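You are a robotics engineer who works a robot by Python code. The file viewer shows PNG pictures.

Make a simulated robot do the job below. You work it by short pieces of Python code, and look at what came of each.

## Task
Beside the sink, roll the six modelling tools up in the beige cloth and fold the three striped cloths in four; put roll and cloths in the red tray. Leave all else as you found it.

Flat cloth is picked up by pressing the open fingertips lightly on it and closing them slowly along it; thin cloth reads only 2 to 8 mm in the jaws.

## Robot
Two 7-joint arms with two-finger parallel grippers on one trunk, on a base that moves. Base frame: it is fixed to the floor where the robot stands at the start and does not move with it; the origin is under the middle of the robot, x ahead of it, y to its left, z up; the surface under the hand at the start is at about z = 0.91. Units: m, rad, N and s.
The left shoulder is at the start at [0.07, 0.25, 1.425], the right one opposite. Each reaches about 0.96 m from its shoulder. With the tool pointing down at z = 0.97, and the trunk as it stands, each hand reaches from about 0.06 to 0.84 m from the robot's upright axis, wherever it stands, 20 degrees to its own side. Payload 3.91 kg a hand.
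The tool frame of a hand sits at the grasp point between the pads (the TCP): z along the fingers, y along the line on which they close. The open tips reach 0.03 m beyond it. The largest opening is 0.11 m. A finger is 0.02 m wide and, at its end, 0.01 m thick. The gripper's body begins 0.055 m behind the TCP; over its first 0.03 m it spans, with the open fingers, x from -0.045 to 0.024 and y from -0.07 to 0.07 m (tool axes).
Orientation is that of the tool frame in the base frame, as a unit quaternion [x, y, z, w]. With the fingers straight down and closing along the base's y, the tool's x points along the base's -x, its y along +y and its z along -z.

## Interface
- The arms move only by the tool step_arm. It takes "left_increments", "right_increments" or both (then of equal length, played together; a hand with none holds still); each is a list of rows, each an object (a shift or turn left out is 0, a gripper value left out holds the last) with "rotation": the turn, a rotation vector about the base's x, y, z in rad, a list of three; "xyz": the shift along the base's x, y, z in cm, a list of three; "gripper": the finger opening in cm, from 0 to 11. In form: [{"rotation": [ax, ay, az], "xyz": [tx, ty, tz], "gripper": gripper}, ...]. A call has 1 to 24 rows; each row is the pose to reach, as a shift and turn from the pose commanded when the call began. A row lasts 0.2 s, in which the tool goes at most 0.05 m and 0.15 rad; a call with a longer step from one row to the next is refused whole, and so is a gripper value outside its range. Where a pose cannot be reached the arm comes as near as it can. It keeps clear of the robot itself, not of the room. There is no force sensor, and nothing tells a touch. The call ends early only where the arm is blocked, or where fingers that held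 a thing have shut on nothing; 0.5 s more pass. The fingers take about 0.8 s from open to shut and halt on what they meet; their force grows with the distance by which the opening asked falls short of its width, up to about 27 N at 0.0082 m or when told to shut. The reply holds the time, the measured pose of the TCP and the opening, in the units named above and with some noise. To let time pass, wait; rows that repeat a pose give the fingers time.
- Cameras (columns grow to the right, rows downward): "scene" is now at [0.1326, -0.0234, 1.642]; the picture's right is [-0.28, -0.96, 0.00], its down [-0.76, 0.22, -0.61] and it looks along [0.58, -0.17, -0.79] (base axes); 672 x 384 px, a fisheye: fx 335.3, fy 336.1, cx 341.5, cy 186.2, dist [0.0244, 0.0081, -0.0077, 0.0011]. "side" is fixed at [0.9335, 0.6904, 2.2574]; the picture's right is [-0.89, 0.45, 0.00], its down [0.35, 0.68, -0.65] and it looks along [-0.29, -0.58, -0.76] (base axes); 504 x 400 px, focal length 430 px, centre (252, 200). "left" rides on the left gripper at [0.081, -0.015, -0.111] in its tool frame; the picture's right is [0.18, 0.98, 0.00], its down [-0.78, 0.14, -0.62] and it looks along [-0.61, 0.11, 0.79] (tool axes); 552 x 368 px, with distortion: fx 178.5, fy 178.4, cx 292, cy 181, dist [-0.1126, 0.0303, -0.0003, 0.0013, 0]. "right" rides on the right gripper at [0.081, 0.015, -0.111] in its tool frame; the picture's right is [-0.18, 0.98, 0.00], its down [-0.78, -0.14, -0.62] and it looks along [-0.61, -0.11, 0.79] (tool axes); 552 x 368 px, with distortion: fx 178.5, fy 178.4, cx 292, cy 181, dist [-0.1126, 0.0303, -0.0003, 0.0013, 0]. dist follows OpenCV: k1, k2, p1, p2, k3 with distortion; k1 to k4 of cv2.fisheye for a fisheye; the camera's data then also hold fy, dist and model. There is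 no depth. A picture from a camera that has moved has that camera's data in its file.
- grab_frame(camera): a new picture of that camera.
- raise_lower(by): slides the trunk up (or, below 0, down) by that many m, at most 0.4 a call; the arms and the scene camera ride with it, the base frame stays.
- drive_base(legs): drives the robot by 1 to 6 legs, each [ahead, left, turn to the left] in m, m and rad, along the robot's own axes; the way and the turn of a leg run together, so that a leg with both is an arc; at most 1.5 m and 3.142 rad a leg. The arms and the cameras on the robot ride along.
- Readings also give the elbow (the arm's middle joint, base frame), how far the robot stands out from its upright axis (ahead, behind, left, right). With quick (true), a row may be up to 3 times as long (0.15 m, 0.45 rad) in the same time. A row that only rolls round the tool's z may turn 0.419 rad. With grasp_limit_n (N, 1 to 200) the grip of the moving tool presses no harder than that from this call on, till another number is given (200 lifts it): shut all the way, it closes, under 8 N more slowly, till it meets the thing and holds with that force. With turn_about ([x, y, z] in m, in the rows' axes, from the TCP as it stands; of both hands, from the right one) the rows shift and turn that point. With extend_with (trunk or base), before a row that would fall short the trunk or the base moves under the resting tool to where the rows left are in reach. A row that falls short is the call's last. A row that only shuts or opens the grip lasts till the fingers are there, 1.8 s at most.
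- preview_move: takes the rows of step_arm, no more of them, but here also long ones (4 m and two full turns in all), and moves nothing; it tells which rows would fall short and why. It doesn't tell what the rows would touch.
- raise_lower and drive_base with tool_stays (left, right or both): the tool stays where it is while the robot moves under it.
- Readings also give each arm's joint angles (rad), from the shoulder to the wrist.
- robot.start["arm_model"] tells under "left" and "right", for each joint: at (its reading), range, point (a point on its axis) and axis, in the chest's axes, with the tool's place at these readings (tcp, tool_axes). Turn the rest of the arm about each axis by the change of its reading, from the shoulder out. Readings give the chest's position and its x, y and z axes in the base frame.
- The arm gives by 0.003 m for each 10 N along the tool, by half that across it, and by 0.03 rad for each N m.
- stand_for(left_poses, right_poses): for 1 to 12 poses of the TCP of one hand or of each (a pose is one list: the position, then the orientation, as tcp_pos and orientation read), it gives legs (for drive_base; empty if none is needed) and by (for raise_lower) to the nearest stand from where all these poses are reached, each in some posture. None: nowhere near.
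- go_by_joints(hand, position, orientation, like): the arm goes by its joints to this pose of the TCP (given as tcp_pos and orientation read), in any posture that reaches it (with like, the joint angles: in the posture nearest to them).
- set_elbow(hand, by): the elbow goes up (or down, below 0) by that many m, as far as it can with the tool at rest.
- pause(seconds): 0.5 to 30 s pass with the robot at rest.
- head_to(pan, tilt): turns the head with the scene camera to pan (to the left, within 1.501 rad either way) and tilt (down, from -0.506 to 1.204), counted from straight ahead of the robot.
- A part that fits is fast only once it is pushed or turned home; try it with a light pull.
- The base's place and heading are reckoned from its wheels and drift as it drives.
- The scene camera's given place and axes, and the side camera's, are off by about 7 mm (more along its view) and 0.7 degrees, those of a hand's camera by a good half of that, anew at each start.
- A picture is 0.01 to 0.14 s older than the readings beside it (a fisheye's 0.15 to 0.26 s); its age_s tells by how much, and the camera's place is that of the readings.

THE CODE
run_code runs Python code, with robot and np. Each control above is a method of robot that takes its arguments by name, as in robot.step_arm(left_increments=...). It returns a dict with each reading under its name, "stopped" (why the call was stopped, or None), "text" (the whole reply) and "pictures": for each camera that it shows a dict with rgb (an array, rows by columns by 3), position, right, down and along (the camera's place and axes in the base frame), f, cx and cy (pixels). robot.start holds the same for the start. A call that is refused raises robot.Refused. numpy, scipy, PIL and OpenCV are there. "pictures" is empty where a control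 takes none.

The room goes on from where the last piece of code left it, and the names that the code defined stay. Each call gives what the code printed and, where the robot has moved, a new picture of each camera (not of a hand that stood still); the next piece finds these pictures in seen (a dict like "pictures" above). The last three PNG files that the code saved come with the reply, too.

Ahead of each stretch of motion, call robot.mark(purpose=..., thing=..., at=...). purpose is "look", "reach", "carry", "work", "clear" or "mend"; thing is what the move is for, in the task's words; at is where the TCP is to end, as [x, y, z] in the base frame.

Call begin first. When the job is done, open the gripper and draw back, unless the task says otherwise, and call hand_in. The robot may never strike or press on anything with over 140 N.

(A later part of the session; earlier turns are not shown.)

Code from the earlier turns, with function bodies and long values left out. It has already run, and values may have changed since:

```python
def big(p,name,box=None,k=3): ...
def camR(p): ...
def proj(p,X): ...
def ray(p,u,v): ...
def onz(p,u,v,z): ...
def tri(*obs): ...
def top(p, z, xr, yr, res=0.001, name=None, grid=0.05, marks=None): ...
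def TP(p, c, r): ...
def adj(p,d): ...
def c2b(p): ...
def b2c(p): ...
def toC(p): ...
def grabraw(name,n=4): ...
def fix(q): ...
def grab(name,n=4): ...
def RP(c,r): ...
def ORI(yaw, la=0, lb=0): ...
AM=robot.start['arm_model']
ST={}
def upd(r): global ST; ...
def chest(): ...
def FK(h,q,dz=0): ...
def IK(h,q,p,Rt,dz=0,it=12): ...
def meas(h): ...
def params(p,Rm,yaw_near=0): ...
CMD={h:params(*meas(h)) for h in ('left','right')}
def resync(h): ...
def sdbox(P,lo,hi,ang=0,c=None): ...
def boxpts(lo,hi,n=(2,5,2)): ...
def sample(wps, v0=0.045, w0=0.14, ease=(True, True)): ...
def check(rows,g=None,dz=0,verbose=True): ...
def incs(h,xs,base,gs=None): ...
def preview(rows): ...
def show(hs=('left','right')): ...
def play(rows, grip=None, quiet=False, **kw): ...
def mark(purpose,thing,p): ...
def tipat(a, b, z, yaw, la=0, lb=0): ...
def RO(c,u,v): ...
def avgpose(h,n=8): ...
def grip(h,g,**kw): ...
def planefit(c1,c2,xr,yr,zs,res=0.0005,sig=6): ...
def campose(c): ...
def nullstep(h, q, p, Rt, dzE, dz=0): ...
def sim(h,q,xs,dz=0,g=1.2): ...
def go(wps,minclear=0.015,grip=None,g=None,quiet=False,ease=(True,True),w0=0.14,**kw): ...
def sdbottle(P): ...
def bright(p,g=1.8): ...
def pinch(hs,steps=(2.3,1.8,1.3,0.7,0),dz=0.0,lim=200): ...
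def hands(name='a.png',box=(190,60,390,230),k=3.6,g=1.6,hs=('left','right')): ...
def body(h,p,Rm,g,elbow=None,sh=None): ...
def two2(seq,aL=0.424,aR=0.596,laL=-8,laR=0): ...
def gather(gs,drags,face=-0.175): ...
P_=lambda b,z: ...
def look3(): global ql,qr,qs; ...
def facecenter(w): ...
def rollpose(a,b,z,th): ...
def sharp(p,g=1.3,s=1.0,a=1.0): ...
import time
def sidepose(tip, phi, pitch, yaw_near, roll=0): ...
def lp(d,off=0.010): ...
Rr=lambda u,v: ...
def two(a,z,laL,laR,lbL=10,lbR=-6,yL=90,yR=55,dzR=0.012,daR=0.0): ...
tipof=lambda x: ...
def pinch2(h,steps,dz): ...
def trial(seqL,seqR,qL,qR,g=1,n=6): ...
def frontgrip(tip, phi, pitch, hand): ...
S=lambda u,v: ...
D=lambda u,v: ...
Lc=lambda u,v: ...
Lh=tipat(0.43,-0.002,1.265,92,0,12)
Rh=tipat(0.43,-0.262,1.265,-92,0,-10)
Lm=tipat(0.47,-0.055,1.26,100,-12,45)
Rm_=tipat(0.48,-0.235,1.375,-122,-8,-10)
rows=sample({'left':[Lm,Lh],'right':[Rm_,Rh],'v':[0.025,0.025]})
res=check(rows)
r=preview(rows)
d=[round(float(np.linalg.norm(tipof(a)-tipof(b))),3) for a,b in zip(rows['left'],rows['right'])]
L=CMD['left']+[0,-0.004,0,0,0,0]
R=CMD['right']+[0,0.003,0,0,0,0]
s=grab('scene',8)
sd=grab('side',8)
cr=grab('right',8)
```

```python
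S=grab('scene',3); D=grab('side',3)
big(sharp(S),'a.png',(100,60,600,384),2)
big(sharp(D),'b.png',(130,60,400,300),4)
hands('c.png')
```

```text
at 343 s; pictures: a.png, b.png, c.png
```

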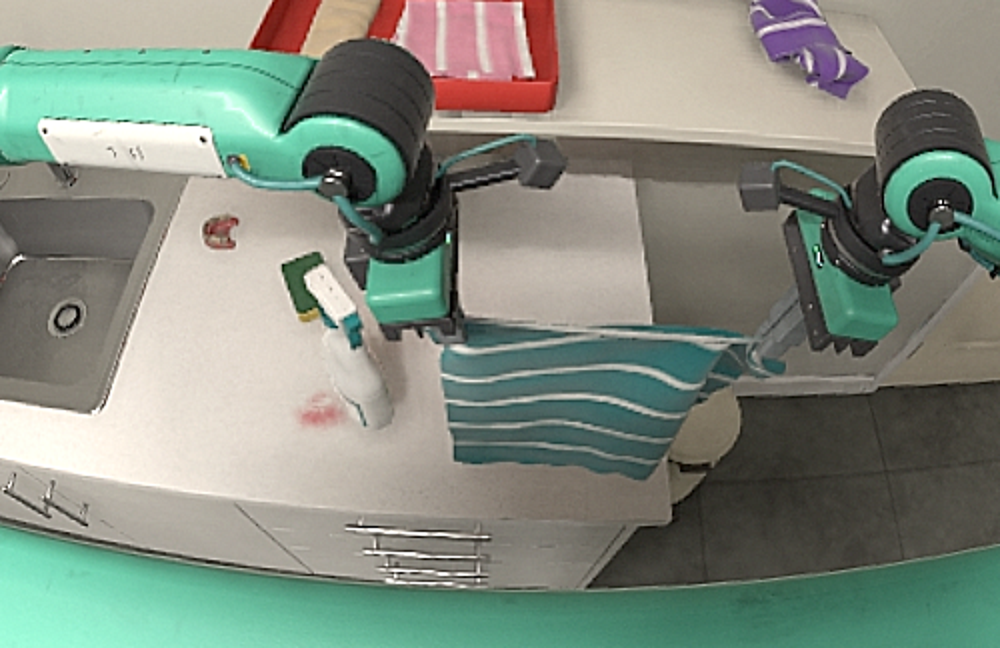

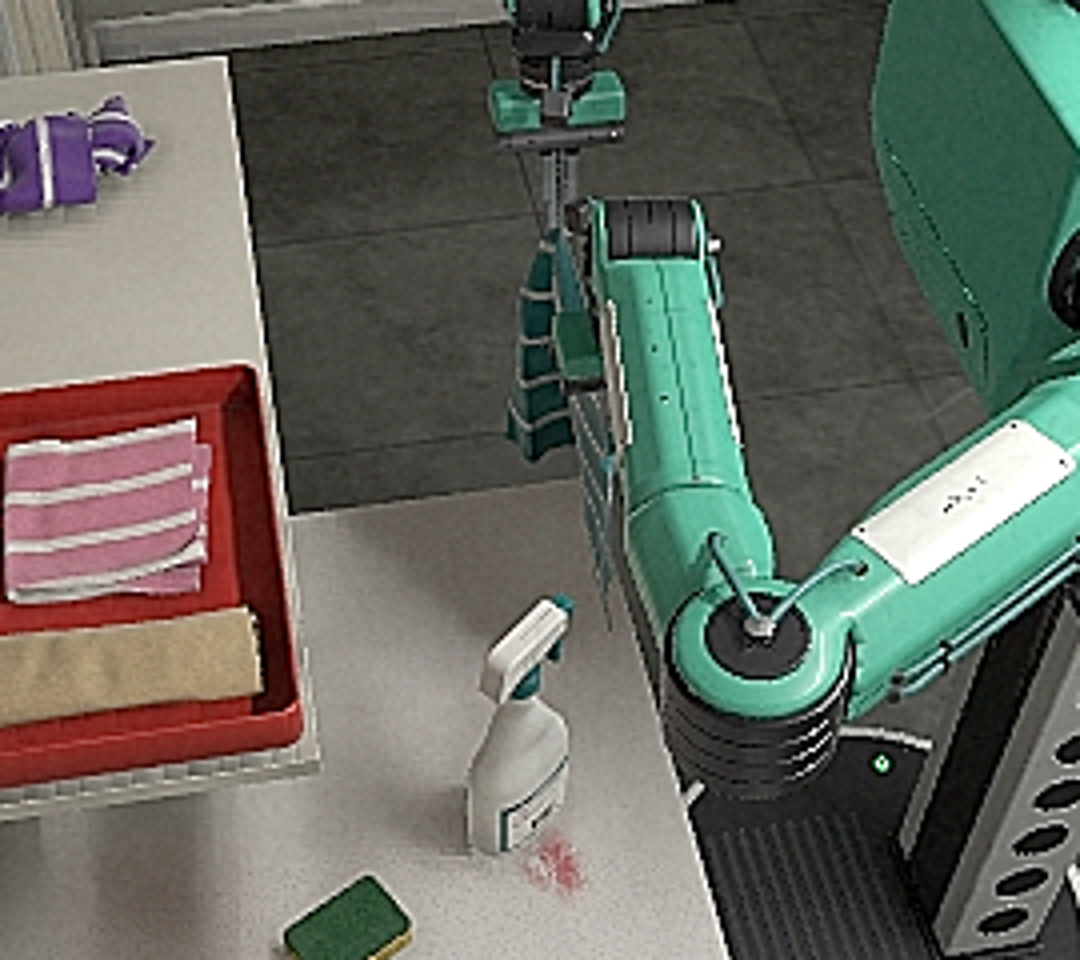

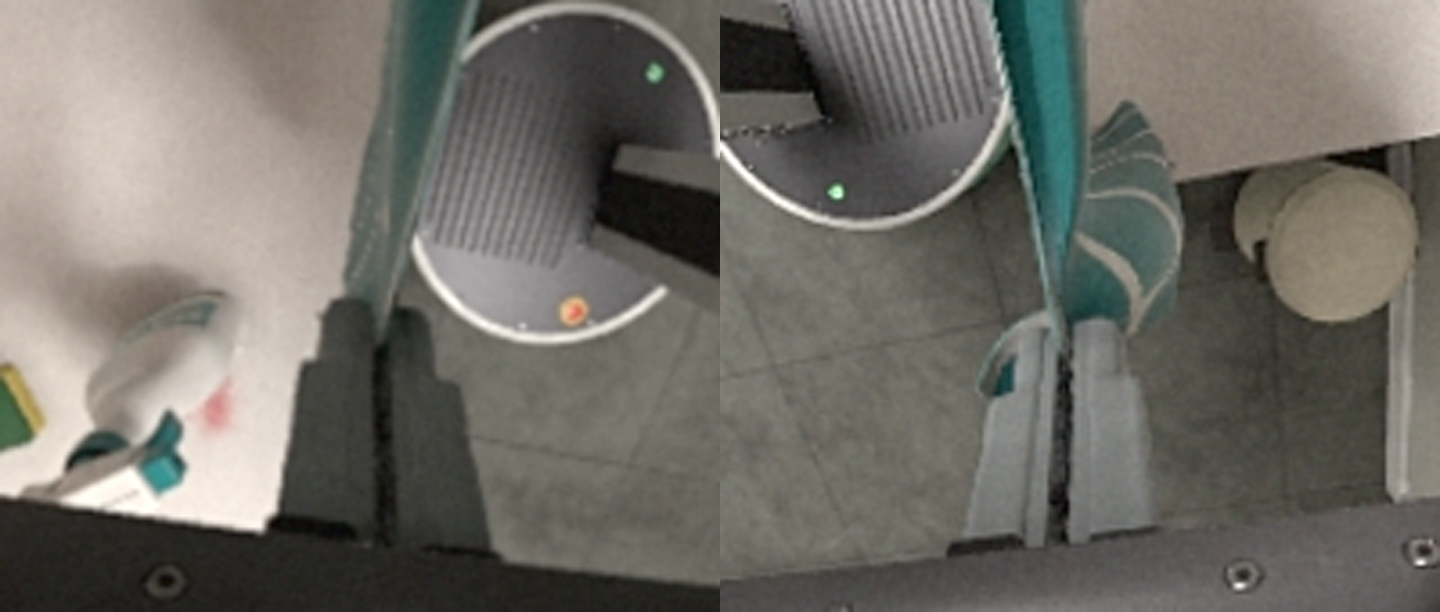

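```python
print(AM['right']['range'])
for (a,b) in [(0.50,-0.04),(0.54,-0.05),(0.54,-0.08)]:
  for phi in (72,60):
    L=tipat(a,b,1.44,92,0,12)
    R=sidepose((a-0.0,b-0.09,1.21),phi,20,-100)
    Rm_=(CMD['right']+R)/2; Rm_[1]-=0.035
    Lm=(CMD['left']+L)/2
    rows=sample({'left':[Lm,L],'right':[Rm_,R]})
    print(a,b,phi,R.round(2)); check(rows)
    d=[np.linalg.norm(tipof(l)-tipof(r)) for l,r in zip(rows['left'],rows['right'])]; print(np.round(d,3))
```

```text
[[-1.15192, 2.96706], [-0.40143, 2.56563], [-2.56563, 2.56563], [0.03491, 2.51327], [-2.86234, 2.86234], [-2.00713, 2.00713], [-3.00197, 3.00197]]
0.5 -0.04 72 [   0.49   -0.16    1.22 -108.    -21.63  -66.57]
left rows 9 ik err 0.0000 lim 0.30 q [ 1.74  0.41 -1.35  1.91 -1.31  1.58 -0.  ] elbow [0.467 0.365 1.57 ]
right rows 9 ik err 0.0001 lim 0.15 q [ 0.64  1.1  -1.15  2.16 -1.32  0.31 -0.87] elbow [ 0.23  -0.628  1.347]
{}
[0.249 0.242 0.238 0.235 0.236 0.235 0.236 0.241 0.247]
0.5 -0.04 60 [   0.49   -0.15    1.22 -120.    -35.    -60.62]
left rows 10 ik err 0.0000 lim 0.30 q [ 1.74  0.41 -1.35  1.91 -1.31  1.58 -0.  ] elbow [0.467 0.365 1.569]
right rows 10 ik err 0.0001 lim 0.12 q [ 0.52  1.09 -1.09  2.26 -2.36  0.26  0.16] elbow [ 0.212 -0.627  1.332]
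{}
[0.25  0.244 0.239 0.236 0.236 0.236 0.235 0.237 0.242 0.247]
0.54 -0.05 72 [   0.53   -0.17    1.22 -108.    -21.63  -66.57]
left rows 9 ik err 0.0000 lim 0.31 q [ 1.74  0.37 -1.36  1.78 -1.33  1.59 -0.1 ] elbow [0.473 0.35  1.568]
right rows 9 ik err 0.0001 lim 0.15 q [ 0.65  1.05 -1.09  2.05 -1.19  0.4  -0.98] elbow [ 0.241 -0.618  1.337]
{}
[0.248 0.242 0.237 0.235 0.236 0.236 0.236 0.241 0.247]
0.54 -0.05 60 [   0.53   -0.16    1.22 -120.    -35.    -60.62]
left rows 10 ik err 0.0000 lim 0.30 q [ 1.74  0.37 -1.36  1.78 -1.33  1.59 -0.1 ] elbow [0.473 0.35  1.568]
right rows 10 ik err 0.0000 lim 0.14 q [ 0.64  1.08 -1.14  2.16 -2.06  0.23 -0.09] elbow [ 0.233 -0.624  1.34 ]
{}
[0.249 0.243 0.238 0.236 0.236 0.236 0.236 0.237 0.242 0.247]
0.54 -0.08 72 [   0.53   -0.2     1.22 -108.    -21.63  -66.57]
left rows 9 ik err 0.0000 lim 0.31 q [ 1.74  0.3  -1.37  1.73 -1.34  1.58 -0.07] elbow [0.481 0.321 1.57 ]
right rows 9 ik err 0.0001 lim 0.15 q [ 0.63  1.11 -1.06  2.03 -1.02  0.43 -1.15] elbow [ 0.225 -0.631  1.351]
{}
[0.247 0.239 0.235 0.234 0.237 0.237 0.237 0.242 0.247]
0.54 -0.08 60 [   0.53   -0.19    1.22 -120.    -35.    -60.62]
left rows 10 ik err 0.0000 lim 0.31 q [ 1.74  0.3  -1.37  1.73 -1.34  1.58 -0.07] elbow [0.481 0.321 1.57 ]
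right rows 10 ik err 0.0001 lim 0.14 q [ 0.69  1.16 -1.21  2.15 -1.71  0.16 -0.41] elbow [ 0.222 -0.639  1.369]
{}
[0.248 0.24  0.235 0.234 0.236 0.237 0.237 0.237 0.242 0.247]
at 343 s; pictures: none, as the robot has not moved
```

```python
L=tipat(0.52,-0.05,1.44,92,0,12)
R=sidepose((0.52,-0.14,1.21),78,20,-100)
R2=sidepose((0.505,-0.235,1.185),78,18,-100)
Rm_=(CMD['right']+R)/2; Rm_[1]-=0.035
Lm=(CMD['left']+L)/2
wp={'left':[Lm,L,L],'right':[Rm_,R,R2],'v':[0.035,0.03,0.02]}
rows=sample(wp); check(rows); print(rows['k'].round(2)); r=preview(rows)
i=int(np.argmax(rows['k']>=1.75)); print(i)
```

```text
left rows 14 ik err 0.0000 lim 0.30 q [ 1.74  0.38 -1.36  1.83 -1.32  1.59 -0.04] elbow [0.471 0.353 1.569]
right rows 14 ik err 0.0001 lim 0.16 q [ 0.35  1.2  -0.83  1.96 -0.69  0.66 -1.59] elbow [ 0.172 -0.647  1.356]
{}
[0.14 0.39 0.65 0.91 1.15 1.36 1.57 1.85 2.34 2.57 2.73 2.85 2.95 3.  ]
every row is in reach
7
at 343 s; pictures: scene, side
```

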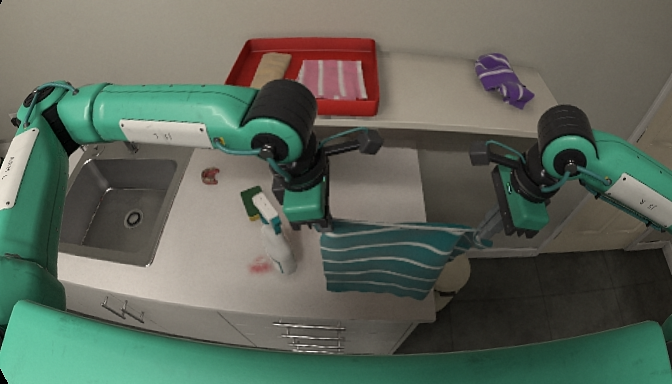

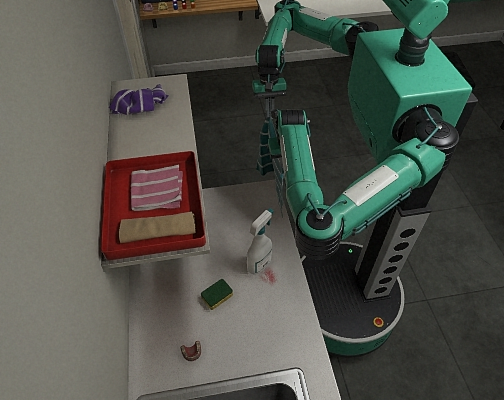

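```python
mark('mend','teal striped cloth',R2)
go(wp,grip={'right':{6:3.6}})
time.sleep(2.0)
S=grab('scene',3); D=grab('side',3)
big(sharp(S),'a.png',(250,100,560,384),3)
big(sharp(D),'b.png',(150,60,380,300),4)
hands('c.png',box=(140,0,440,260),k=2.6)
```

```text
left rows 14 ik err 0.0000 lim 0.30 q [ 1.74  0.38 -1.36  1.83 -1.32  1.59 -0.04] elbow [0.471 0.353 1.569]
right rows 14 ik err 0.0001 lim 0.16 q [ 0.35  1.2  -0.83  1.96 -0.69  0.66 -1.59] elbow [ 0.172 -0.647  1.356]
{}
left at [ 0.5196 -0.0434  1.4703] [92.1  0.2 12.1] err mm [-0.4  0.4  1. ] w 0.0019 elbow [0.47  0.356 1.57 ] q [ 1.74  0.39 -1.35  1.85 -1.32  1.58 -0.03]
right at [ 0.4972 -0.2642  1.1958] [-102.5  -15.   -70. ] err mm [-1.9 -1.3  1.5] w 0.0365 elbow [ 0.169 -0.65   1.363] q [ 0.35  1.22 -0.83  1.98 -0.69  0.65 -1.58]
t 347.0 chest z 1.5002
at 353 s; pictures: scene, right, left, side, a.png, b.png, c.png
```

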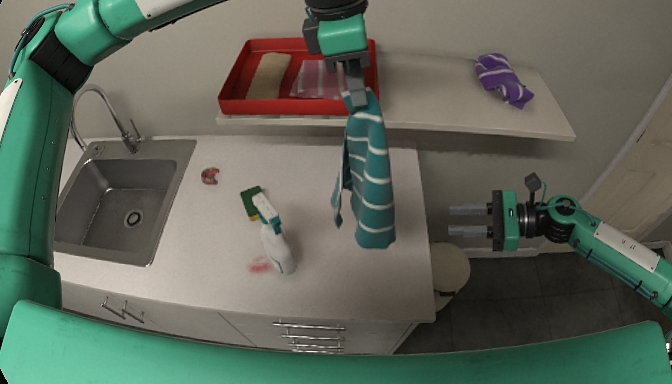

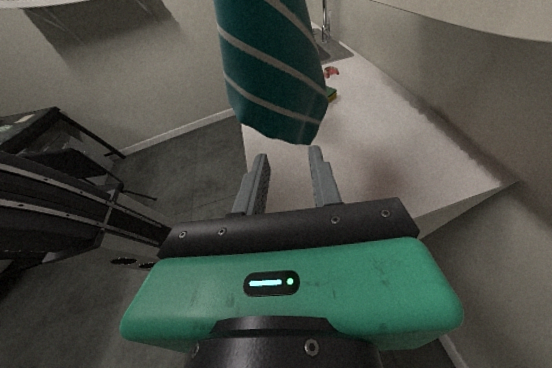

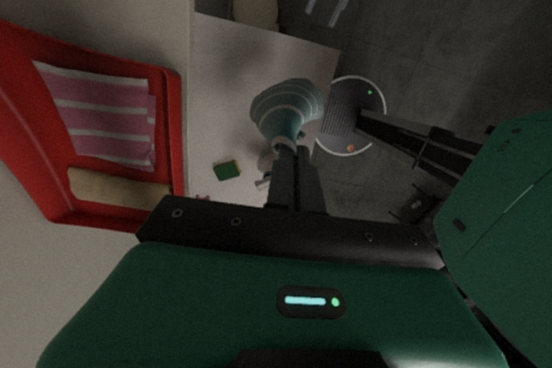

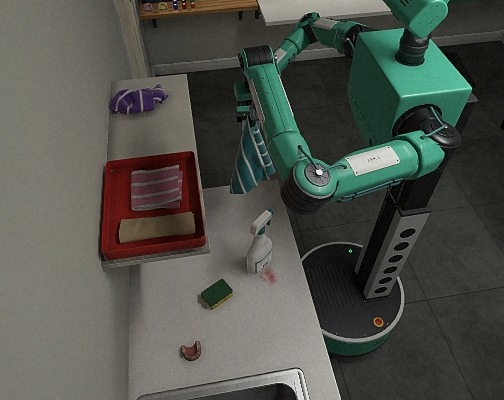

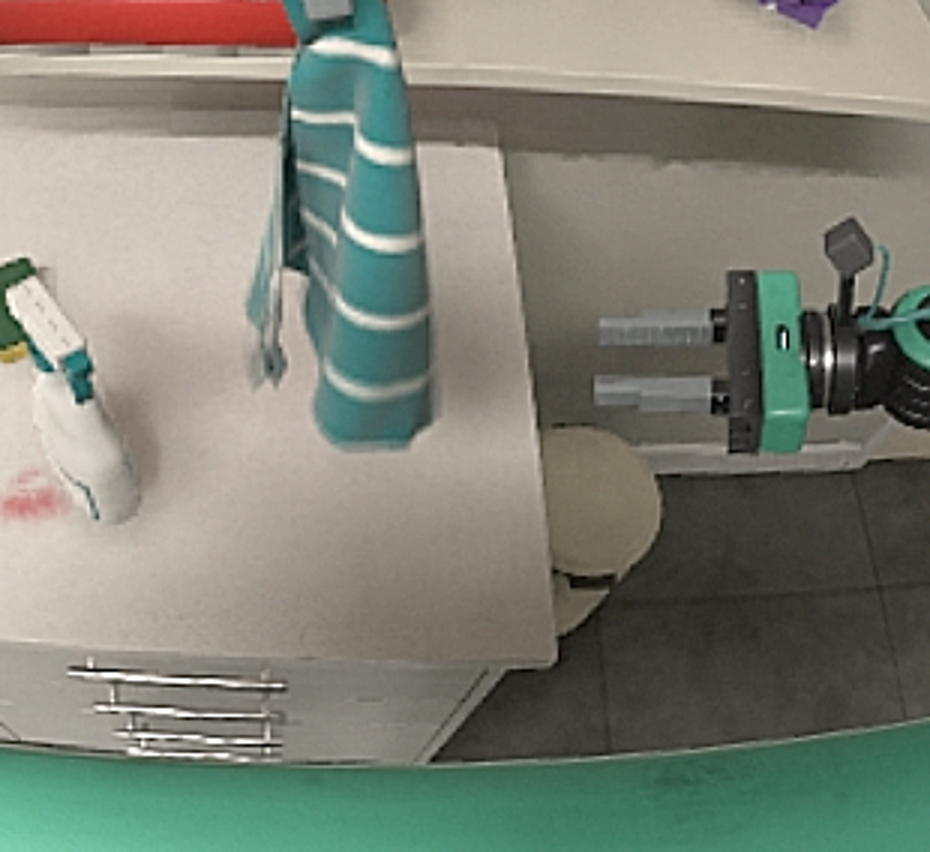

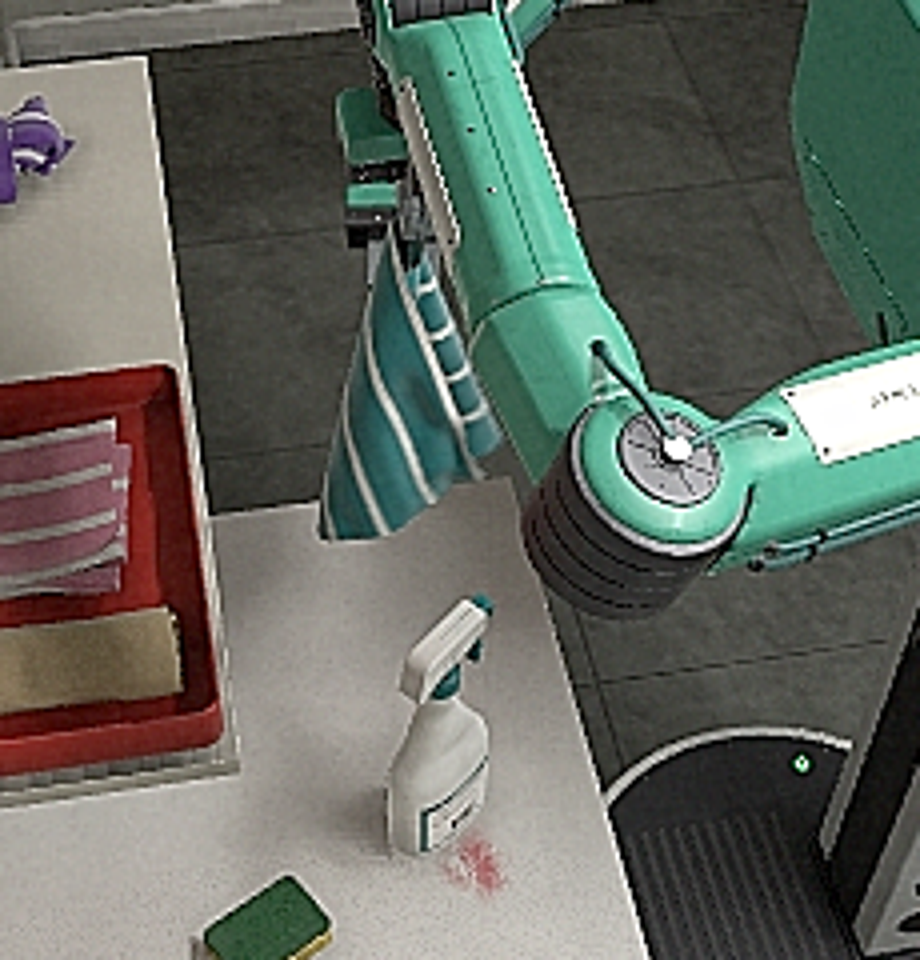

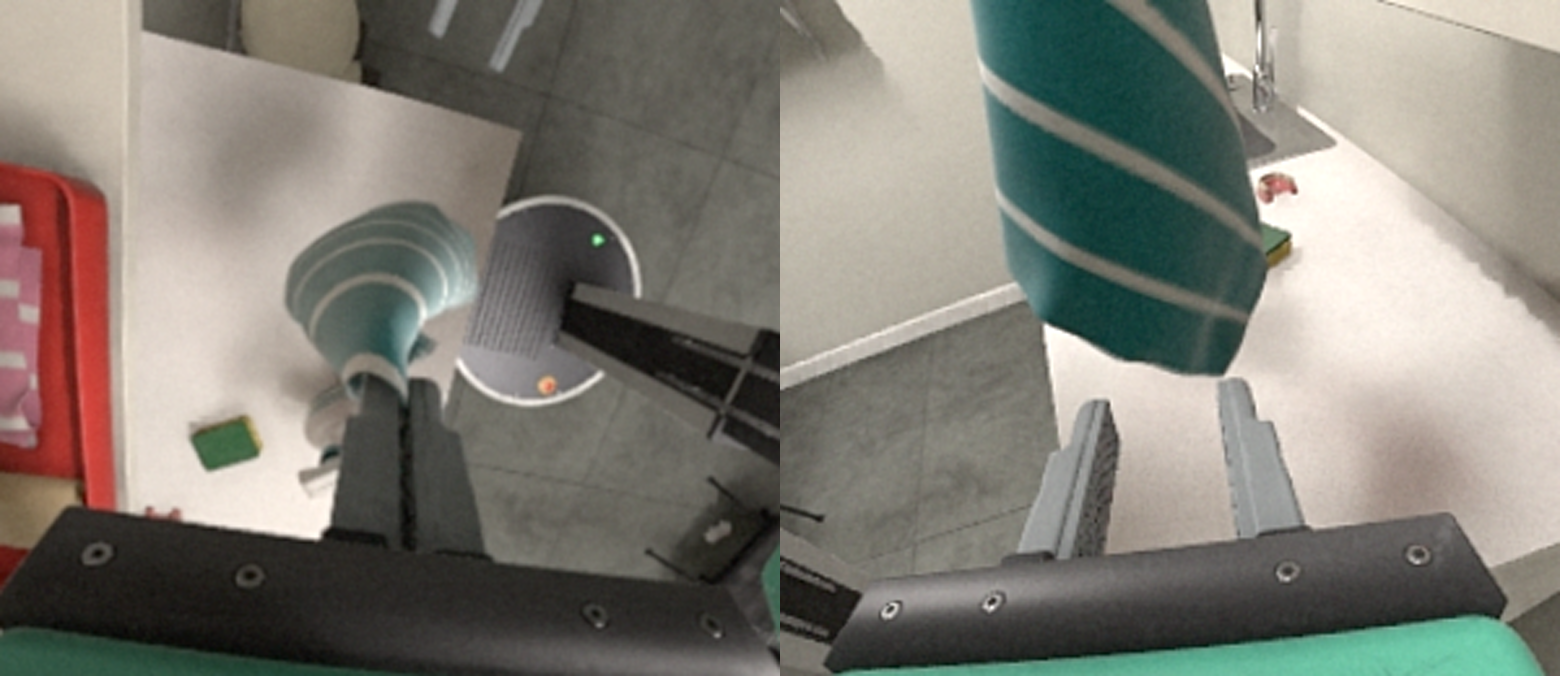

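```python
time.sleep(2.0)
S=grab('scene',2); D=grab('side',2)
big(sharp(S),'a.png',(300,80,440,270),6)
big(sharp(D),'b.png',(210,100,300,210),9)
hands('c.png',box=(220,0,380,180),k=4.6)
```

```text
at 353 s; pictures: a.png, b.png, c.png
```

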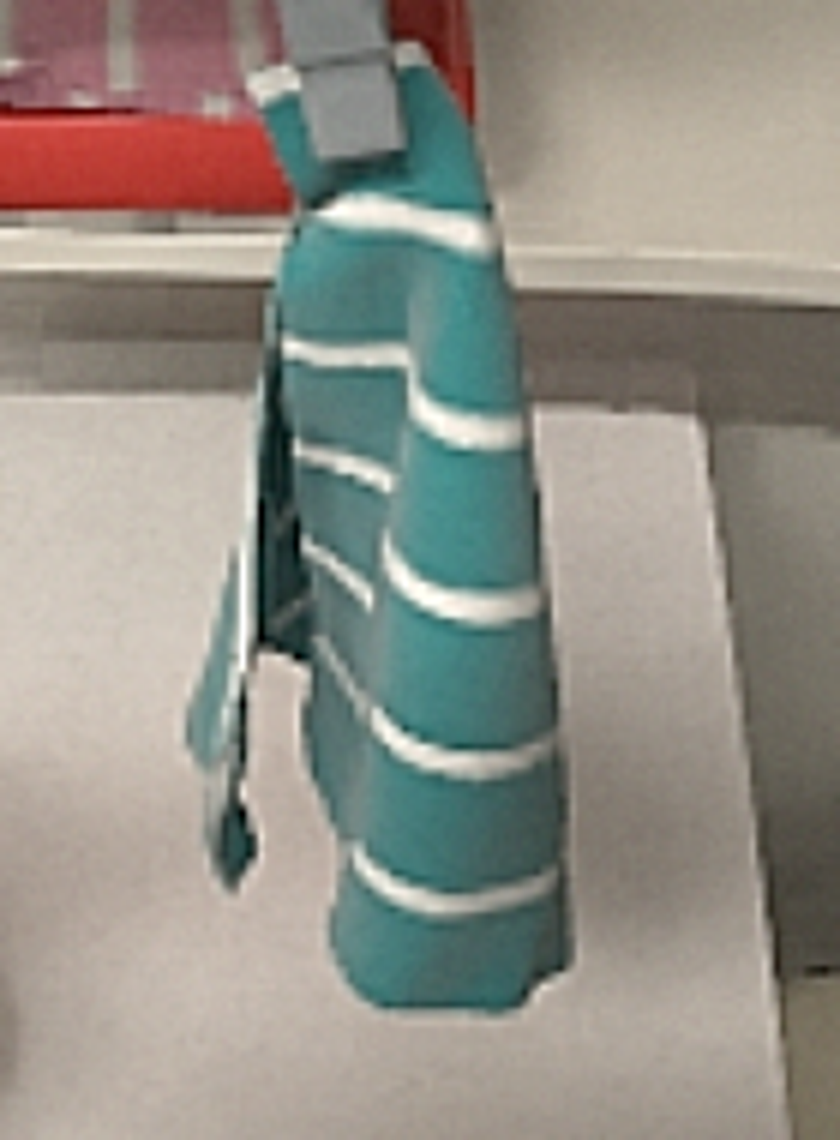

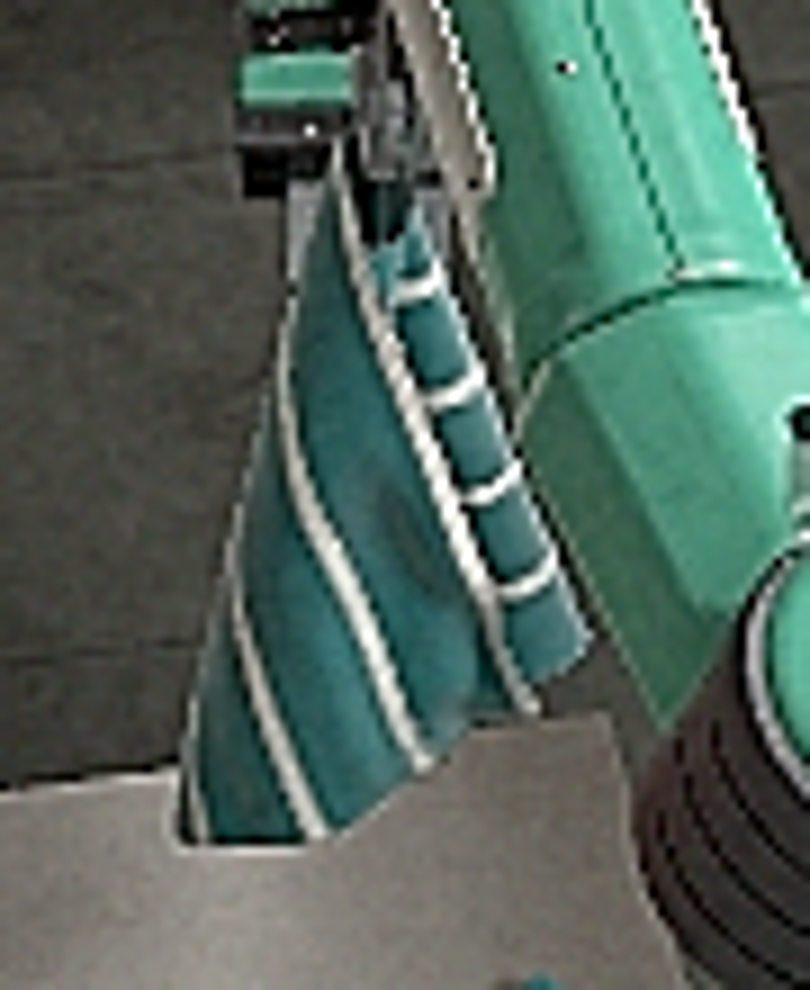

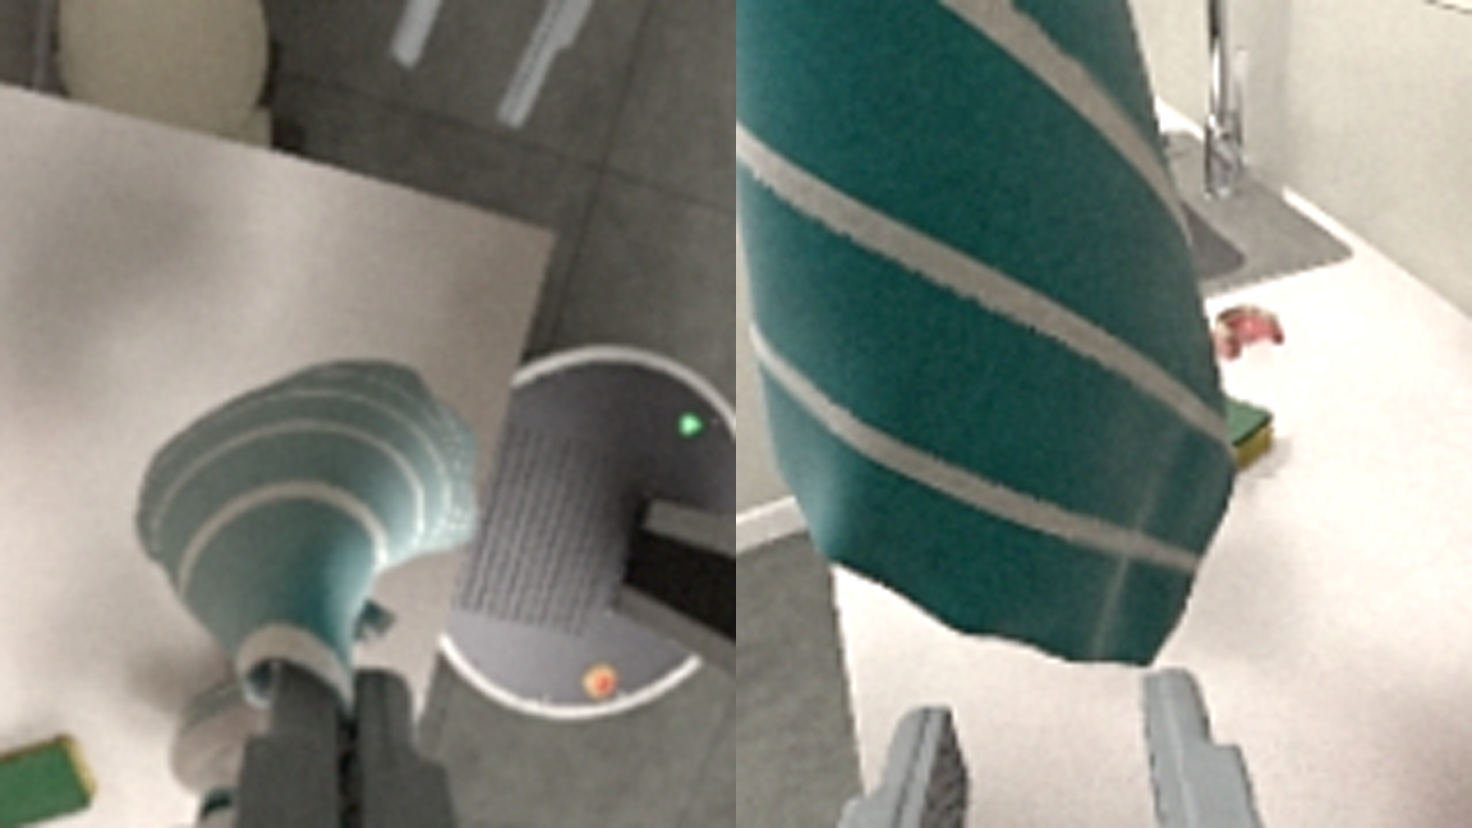

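```python
Lc=grab('left',2)
print(tri((S,338.8,228),(D,269.4,179.1)), tri((S,338.8,228),(D,269.4,179.1),(Lc,301.5,137)))
for tip in [(0.56,-0.05,1.44),(0.58,0.0,1.42)]:
 for psi in (20,40,60,80):
  for lean in (45,60):
    L=tipat(*tip,psi,-lean*np.cos(np.radians(psi)),-lean*np.sin(np.radians(psi)))
    rows=sample({'left':[L]})
    print(tip,psi,lean,end=' '); check(rows)
```

```text
(array([ 0.4682, -0.0234,  1.1938]), [0.0012, 0.0012]) (array([ 0.4721, -0.0202,  1.1939]), [0.0046, 0.0046, 0.0078])
(0.56, -0.05, 1.44) 20 45 left rows 13 ik err 0.0000 lim 0.25 q [ 2.02  0.14 -1.71  1.97 -1.85  1.76 -1.03] elbow [0.46  0.256 1.672]
{}
(0.56, -0.05, 1.44) 20 60 left rows 14 ik err 0.0000 lim 0.21 q [ 2.11  0.04 -1.86  2.03 -1.98  1.79 -0.87] elbow [0.445 0.216 1.703]
{}
(0.56, -0.05, 1.44) 40 45 left rows 11 ik err 0.0000 lim 0.16 q [ 2.08  0.02 -1.79  1.8  -1.65  1.85 -0.79] elbow [0.451 0.208 1.692]
{}
(0.56, -0.05, 1.44) 40 60 left rows 13 ik err 0.0000 lim 0.13 q [ 2.18 -0.11 -1.94  1.82 -1.7   1.87 -0.7 ] elbow [0.429 0.156 1.72 ]
{}
(0.56, -0.05, 1.44) 60 45 left rows 10 ik err 0.0000 lim 0.11 q [ 2.13 -0.09 -1.89  1.61 -1.43  1.9  -0.6 ] elbow [0.44  0.166 1.706]
{}
(0.56, -0.05, 1.44) 60 60 left rows 11 ik err 0.0000 lim 0.08 q [ 2.22 -0.24 -2.05  1.59 -1.42  1.92 -0.58] elbow [0.411 0.107 1.726]
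{}
(0.56, -0.05, 1.44) 80 45 left rows 9 ik err 0.0000 lim 0.07 q [ 2.17 -0.18 -2.01  1.41 -1.18  1.93 -0.43] elbow [0.428 0.133 1.713]
{}
(0.56, -0.05, 1.44) 80 60 left rows 11 ik err 0.0001 lim 0.04 q [ 2.25 -0.36 -2.22  1.35 -1.11  1.97 -0.51] elbow [0.395 0.063 1.722]
{}
(0.58, 0.0, 1.42) 20 45 left rows 13 ik err 0.0000 lim 0.27 q [ 1.97  0.27 -1.74  2.04 -1.94  1.73 -1.08] elbow [0.46  0.309 1.65 ]
{}
(0.58, 0.0, 1.42) 20 60 left rows 14 ik err 0.0000 lim 0.23 q [ 2.06  0.17 -1.91  2.11 -2.1   1.78 -0.9 ] elbow [0.454 0.269 1.681]
{}
(0.58, 0.0, 1.42) 40 45 left rows 11 ik err 0.0000 lim 0.17 q [ 2.03  0.14 -1.81  1.88 -1.74  1.83 -0.82] elbow [0.459 0.258 1.673]
{}
(0.58, 0.0, 1.42) 40 60 left rows 13 ik err 0.0000 lim 0.14 q [ 2.12  0.01 -1.98  1.91 -1.81  1.86 -0.7 ] elbow [0.444 0.205 1.704]
{}
(0.58, 0.0, 1.42) 60 45 left rows 10 ik err 0.0000 lim 0.12 q [ 2.08  0.03 -1.91  1.69 -1.52  1.89 -0.61] elbow [0.453 0.215 1.689]
{}
(0.58, 0.0, 1.42) 60 60 left rows 11 ik err 0.0000 lim 0.10 q [ 2.16 -0.13 -2.08  1.68 -1.52  1.91 -0.57] elbow [0.433 0.153 1.713]
{}
(0.58, 0.0, 1.42) 80 45 left rows 9 ik err 0.0000 lim 0.08 q [ 2.11 -0.06 -2.01  1.5  -1.28  1.92 -0.43] elbow [0.447 0.18  1.697]
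{}
(0.58, 0.0, 1.42) 80 60 left rows 11 ik err 0.0000 lim 0.06 q [ 2.19 -0.24 -2.23  1.44 -1.22  1.94 -0.49] elbow [0.42  0.108 1.714]
{}
at 353 s; pictures: none, as the robot has not moved
```

```python
psi,lean=55,62
L=tipat(0.56,-0.04,1.44,psi,-lean*np.cos(np.radians(psi)),-lean*np.sin(np.radians(psi)))
wp={'left':[L]}
rows=sample(wp,w0=0.12); check(rows); r=robot.preview_move(left_increments=incs('left',rows['left'],CMD['left'])); print(r['text'])
if 'every row' in r['text']:
    mark('work','teal striped cloth',L)
    go(wp,w0=0.12)
    time.sleep(2.0)
    S=grab('scene',2); D=grab('side',2)
    big(sharp(S),'a.png',(280,40,480,270),5)
    big(sharp(D),'b.png',(190,80,310,220),7)
    hands('c.png',box=(140,0,440,260),k=2.6)
```

```text
left rows 14 ik err 0.0000 lim 0.10 q [ 2.22 -0.21 -2.04  1.67 -1.5   1.91 -0.6 ] elbow [0.413 0.119 1.729]
{}
every row is in reach
left rows 14 ik err 0.0000 lim 0.10 q [ 2.22 -0.21 -2.04  1.67 -1.5   1.91 -0.6 ] elbow [0.413 0.119 1.729]
{}
left at [ 0.5442 -0.0609  1.4553] [ 55.2 -35.4 -50.8] err mm [-0.6  0.8  1.2] w 0.0019 elbow [0.396 0.112 1.747] q [ 2.29 -0.23 -2.08  1.69 -1.44  1.85 -0.59]
t 356.0 chest z 1.5
at 360 s; pictures: scene, left, side, a.png, b.png, c.png
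```

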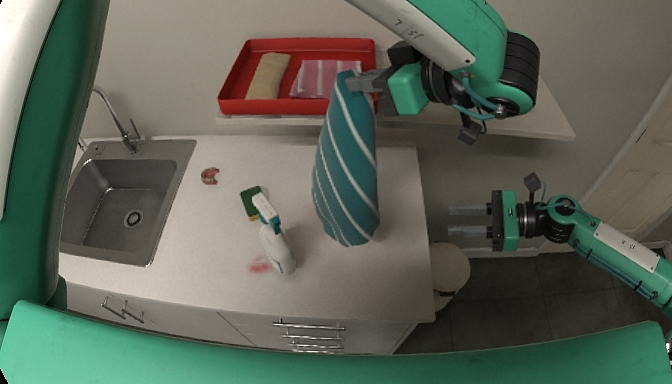

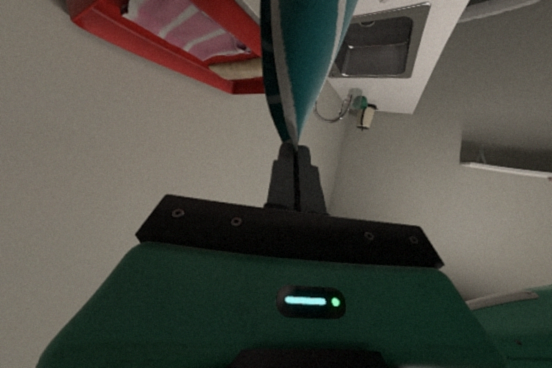

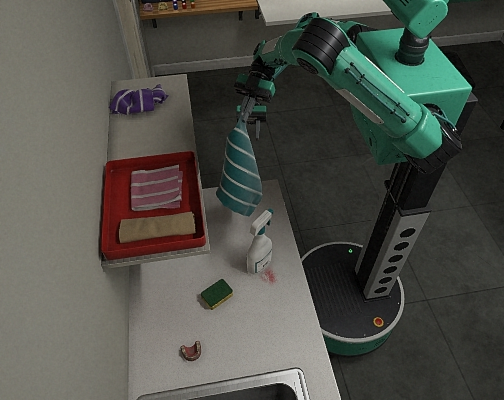

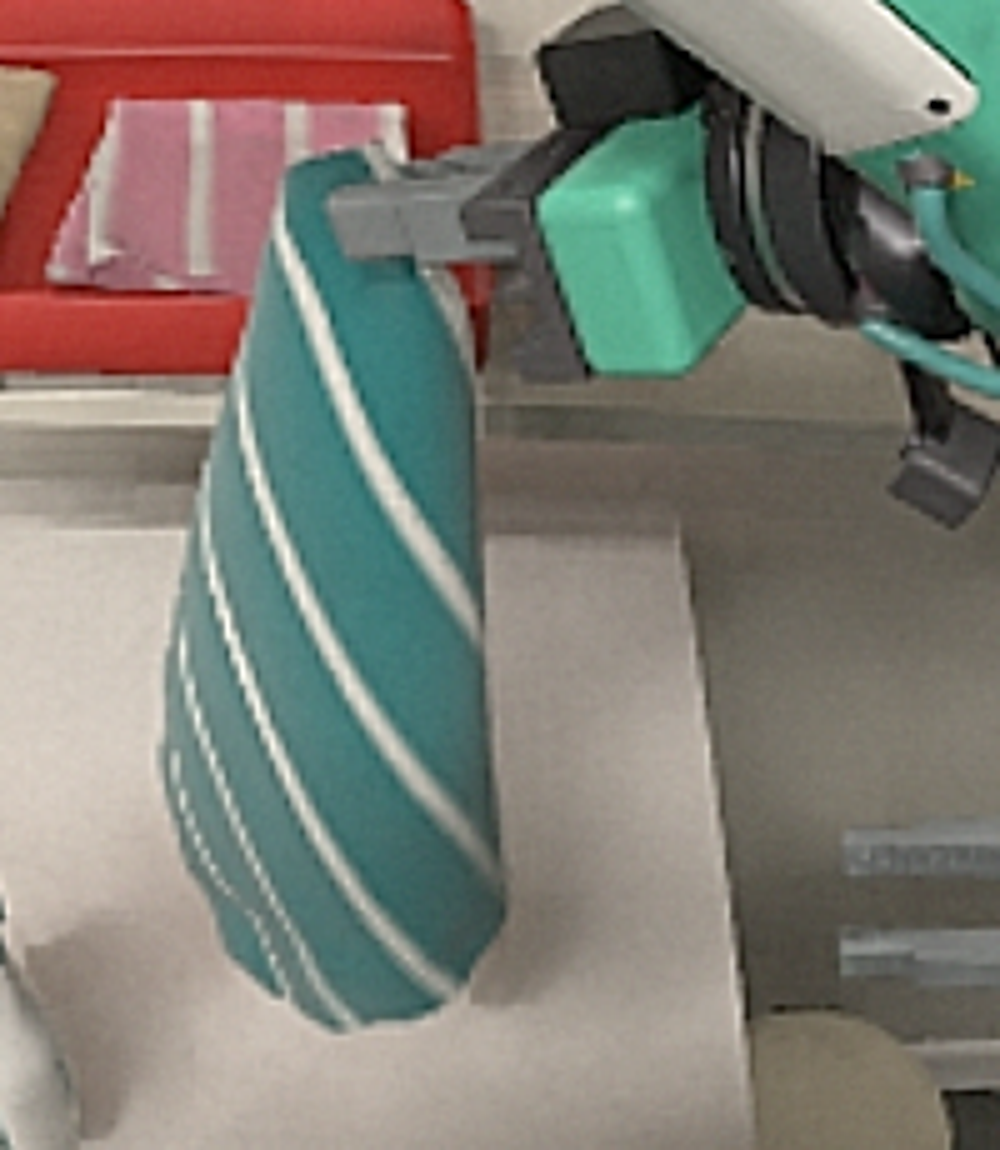

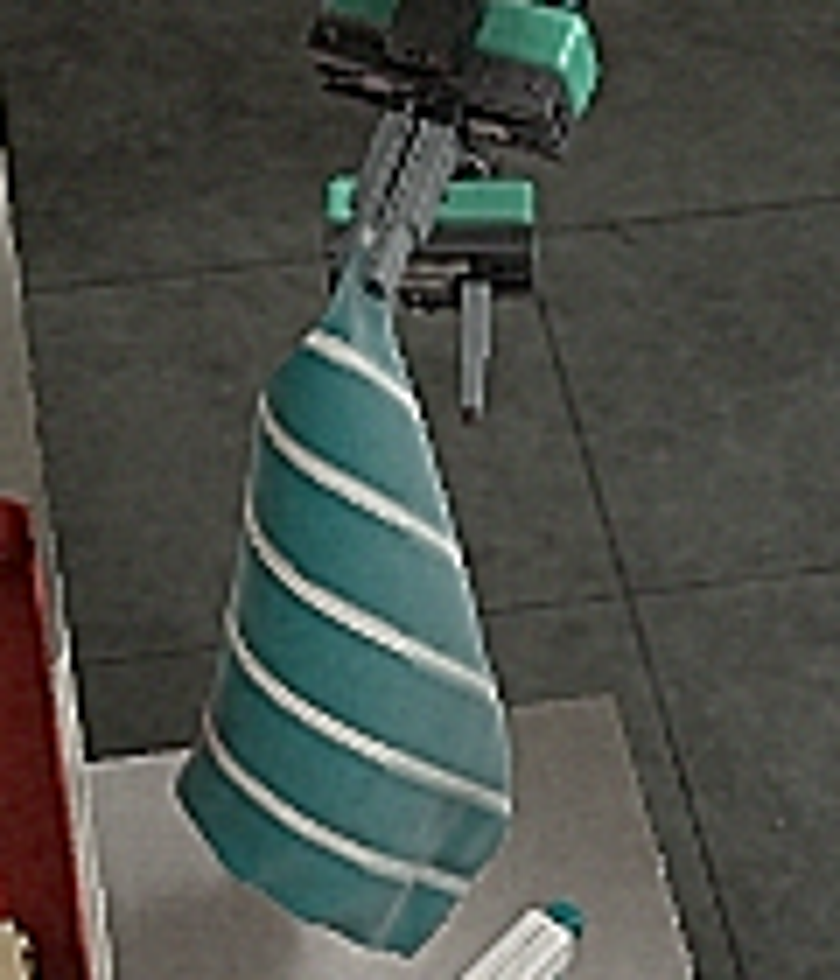

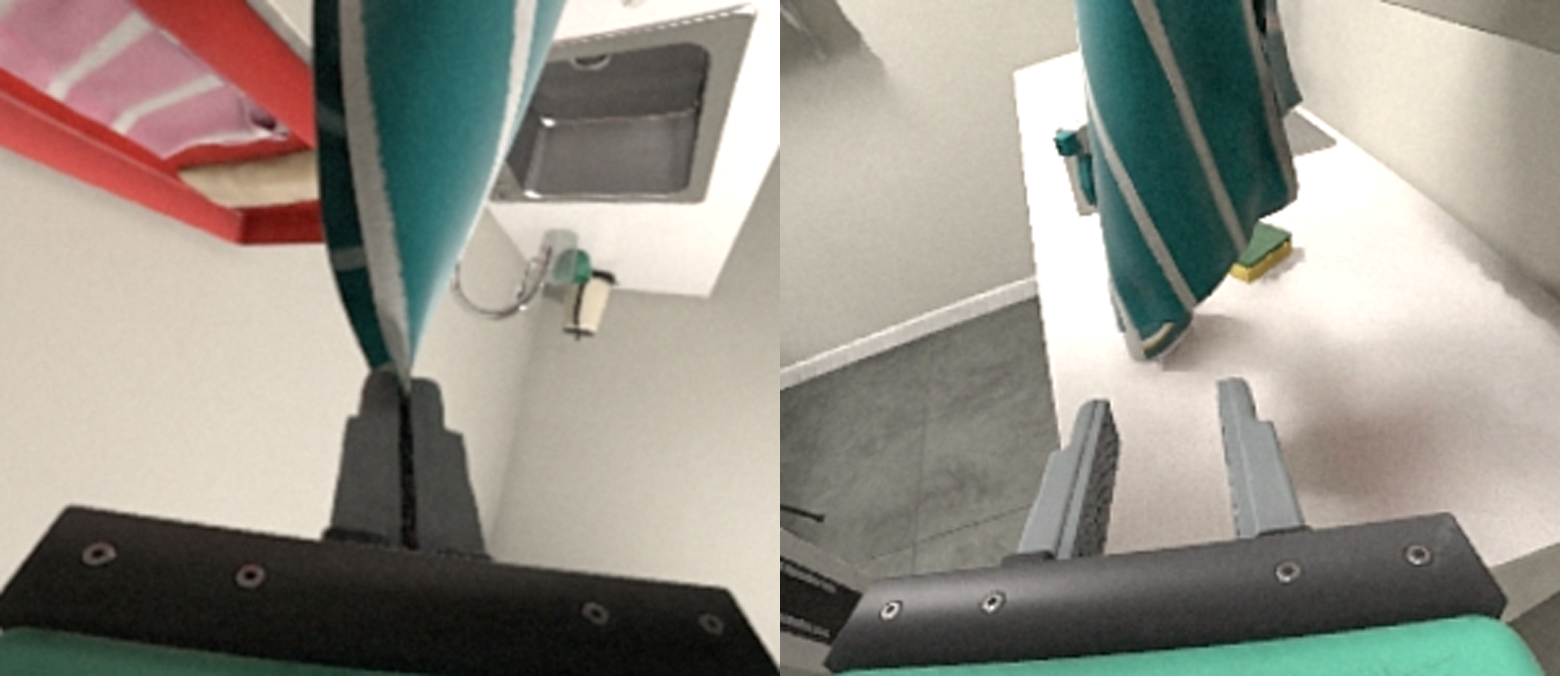

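```python
time.sleep(1.0)
Rc=grab('right',4); Lc=grab('left',4); S=grab('scene',2); D=grab('side',2)
big(sharp(Rc,1.9),'a.png',(240,0,380,150),7)
big(sharp(Lc,1.9),'b.png',(230,0,380,160),6)
tp=tipof(CMD['left']); print(tp)
for z in (1.15,1.16,1.17,1.18,1.19,1.2):
    X=onz(Rc,336,77,z); print(z,X.round(3),np.linalg.norm(X-tp).round(3), proj(S,X), proj(D,X), proj(Lc,X))
```

```text
[ 0.56 -0.04  1.44]
1.15 [ 0.627 -0.053  1.15 ] 0.298 [[354.03001634 175.90172801]] [[221.54276231 187.17959089]] [[ 260.65308816 -475.12402109]]
1.16 [ 0.619 -0.071  1.16 ] 0.288 [[362.67323991 176.15707771]] [[223.05652324 181.01256601]] [[ 231.93885905 -787.68380206]]
1.17 [ 0.611 -0.09   1.17 ] 0.279 [[371.60988517 176.42570397]] [[224.56050077 174.88539843]] [[  160.50817776 -1514.53440873]]
1.18 [ 0.603 -0.108  1.18 ] 0.272 [[380.84279782 176.70815919]] [[226.05478945 168.79770301]] [[  -64.11644295 -3587.37528343]]
1.19 [ 0.595 -0.126  1.19 ] 0.267 [[390.37337701 177.00497367]] [[227.53948259 162.74909955]] [[ -1036.1549395  -11580.42328139]]
1.2 [ 0.586 -0.145  1.2  ] 0.263 [[400.20137223 177.31664602]] [[229.01467234 156.7392127 ]] [[ -8114.16432726 -63036.87841174]]
at 360 s; pictures: a.png, b.png
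```

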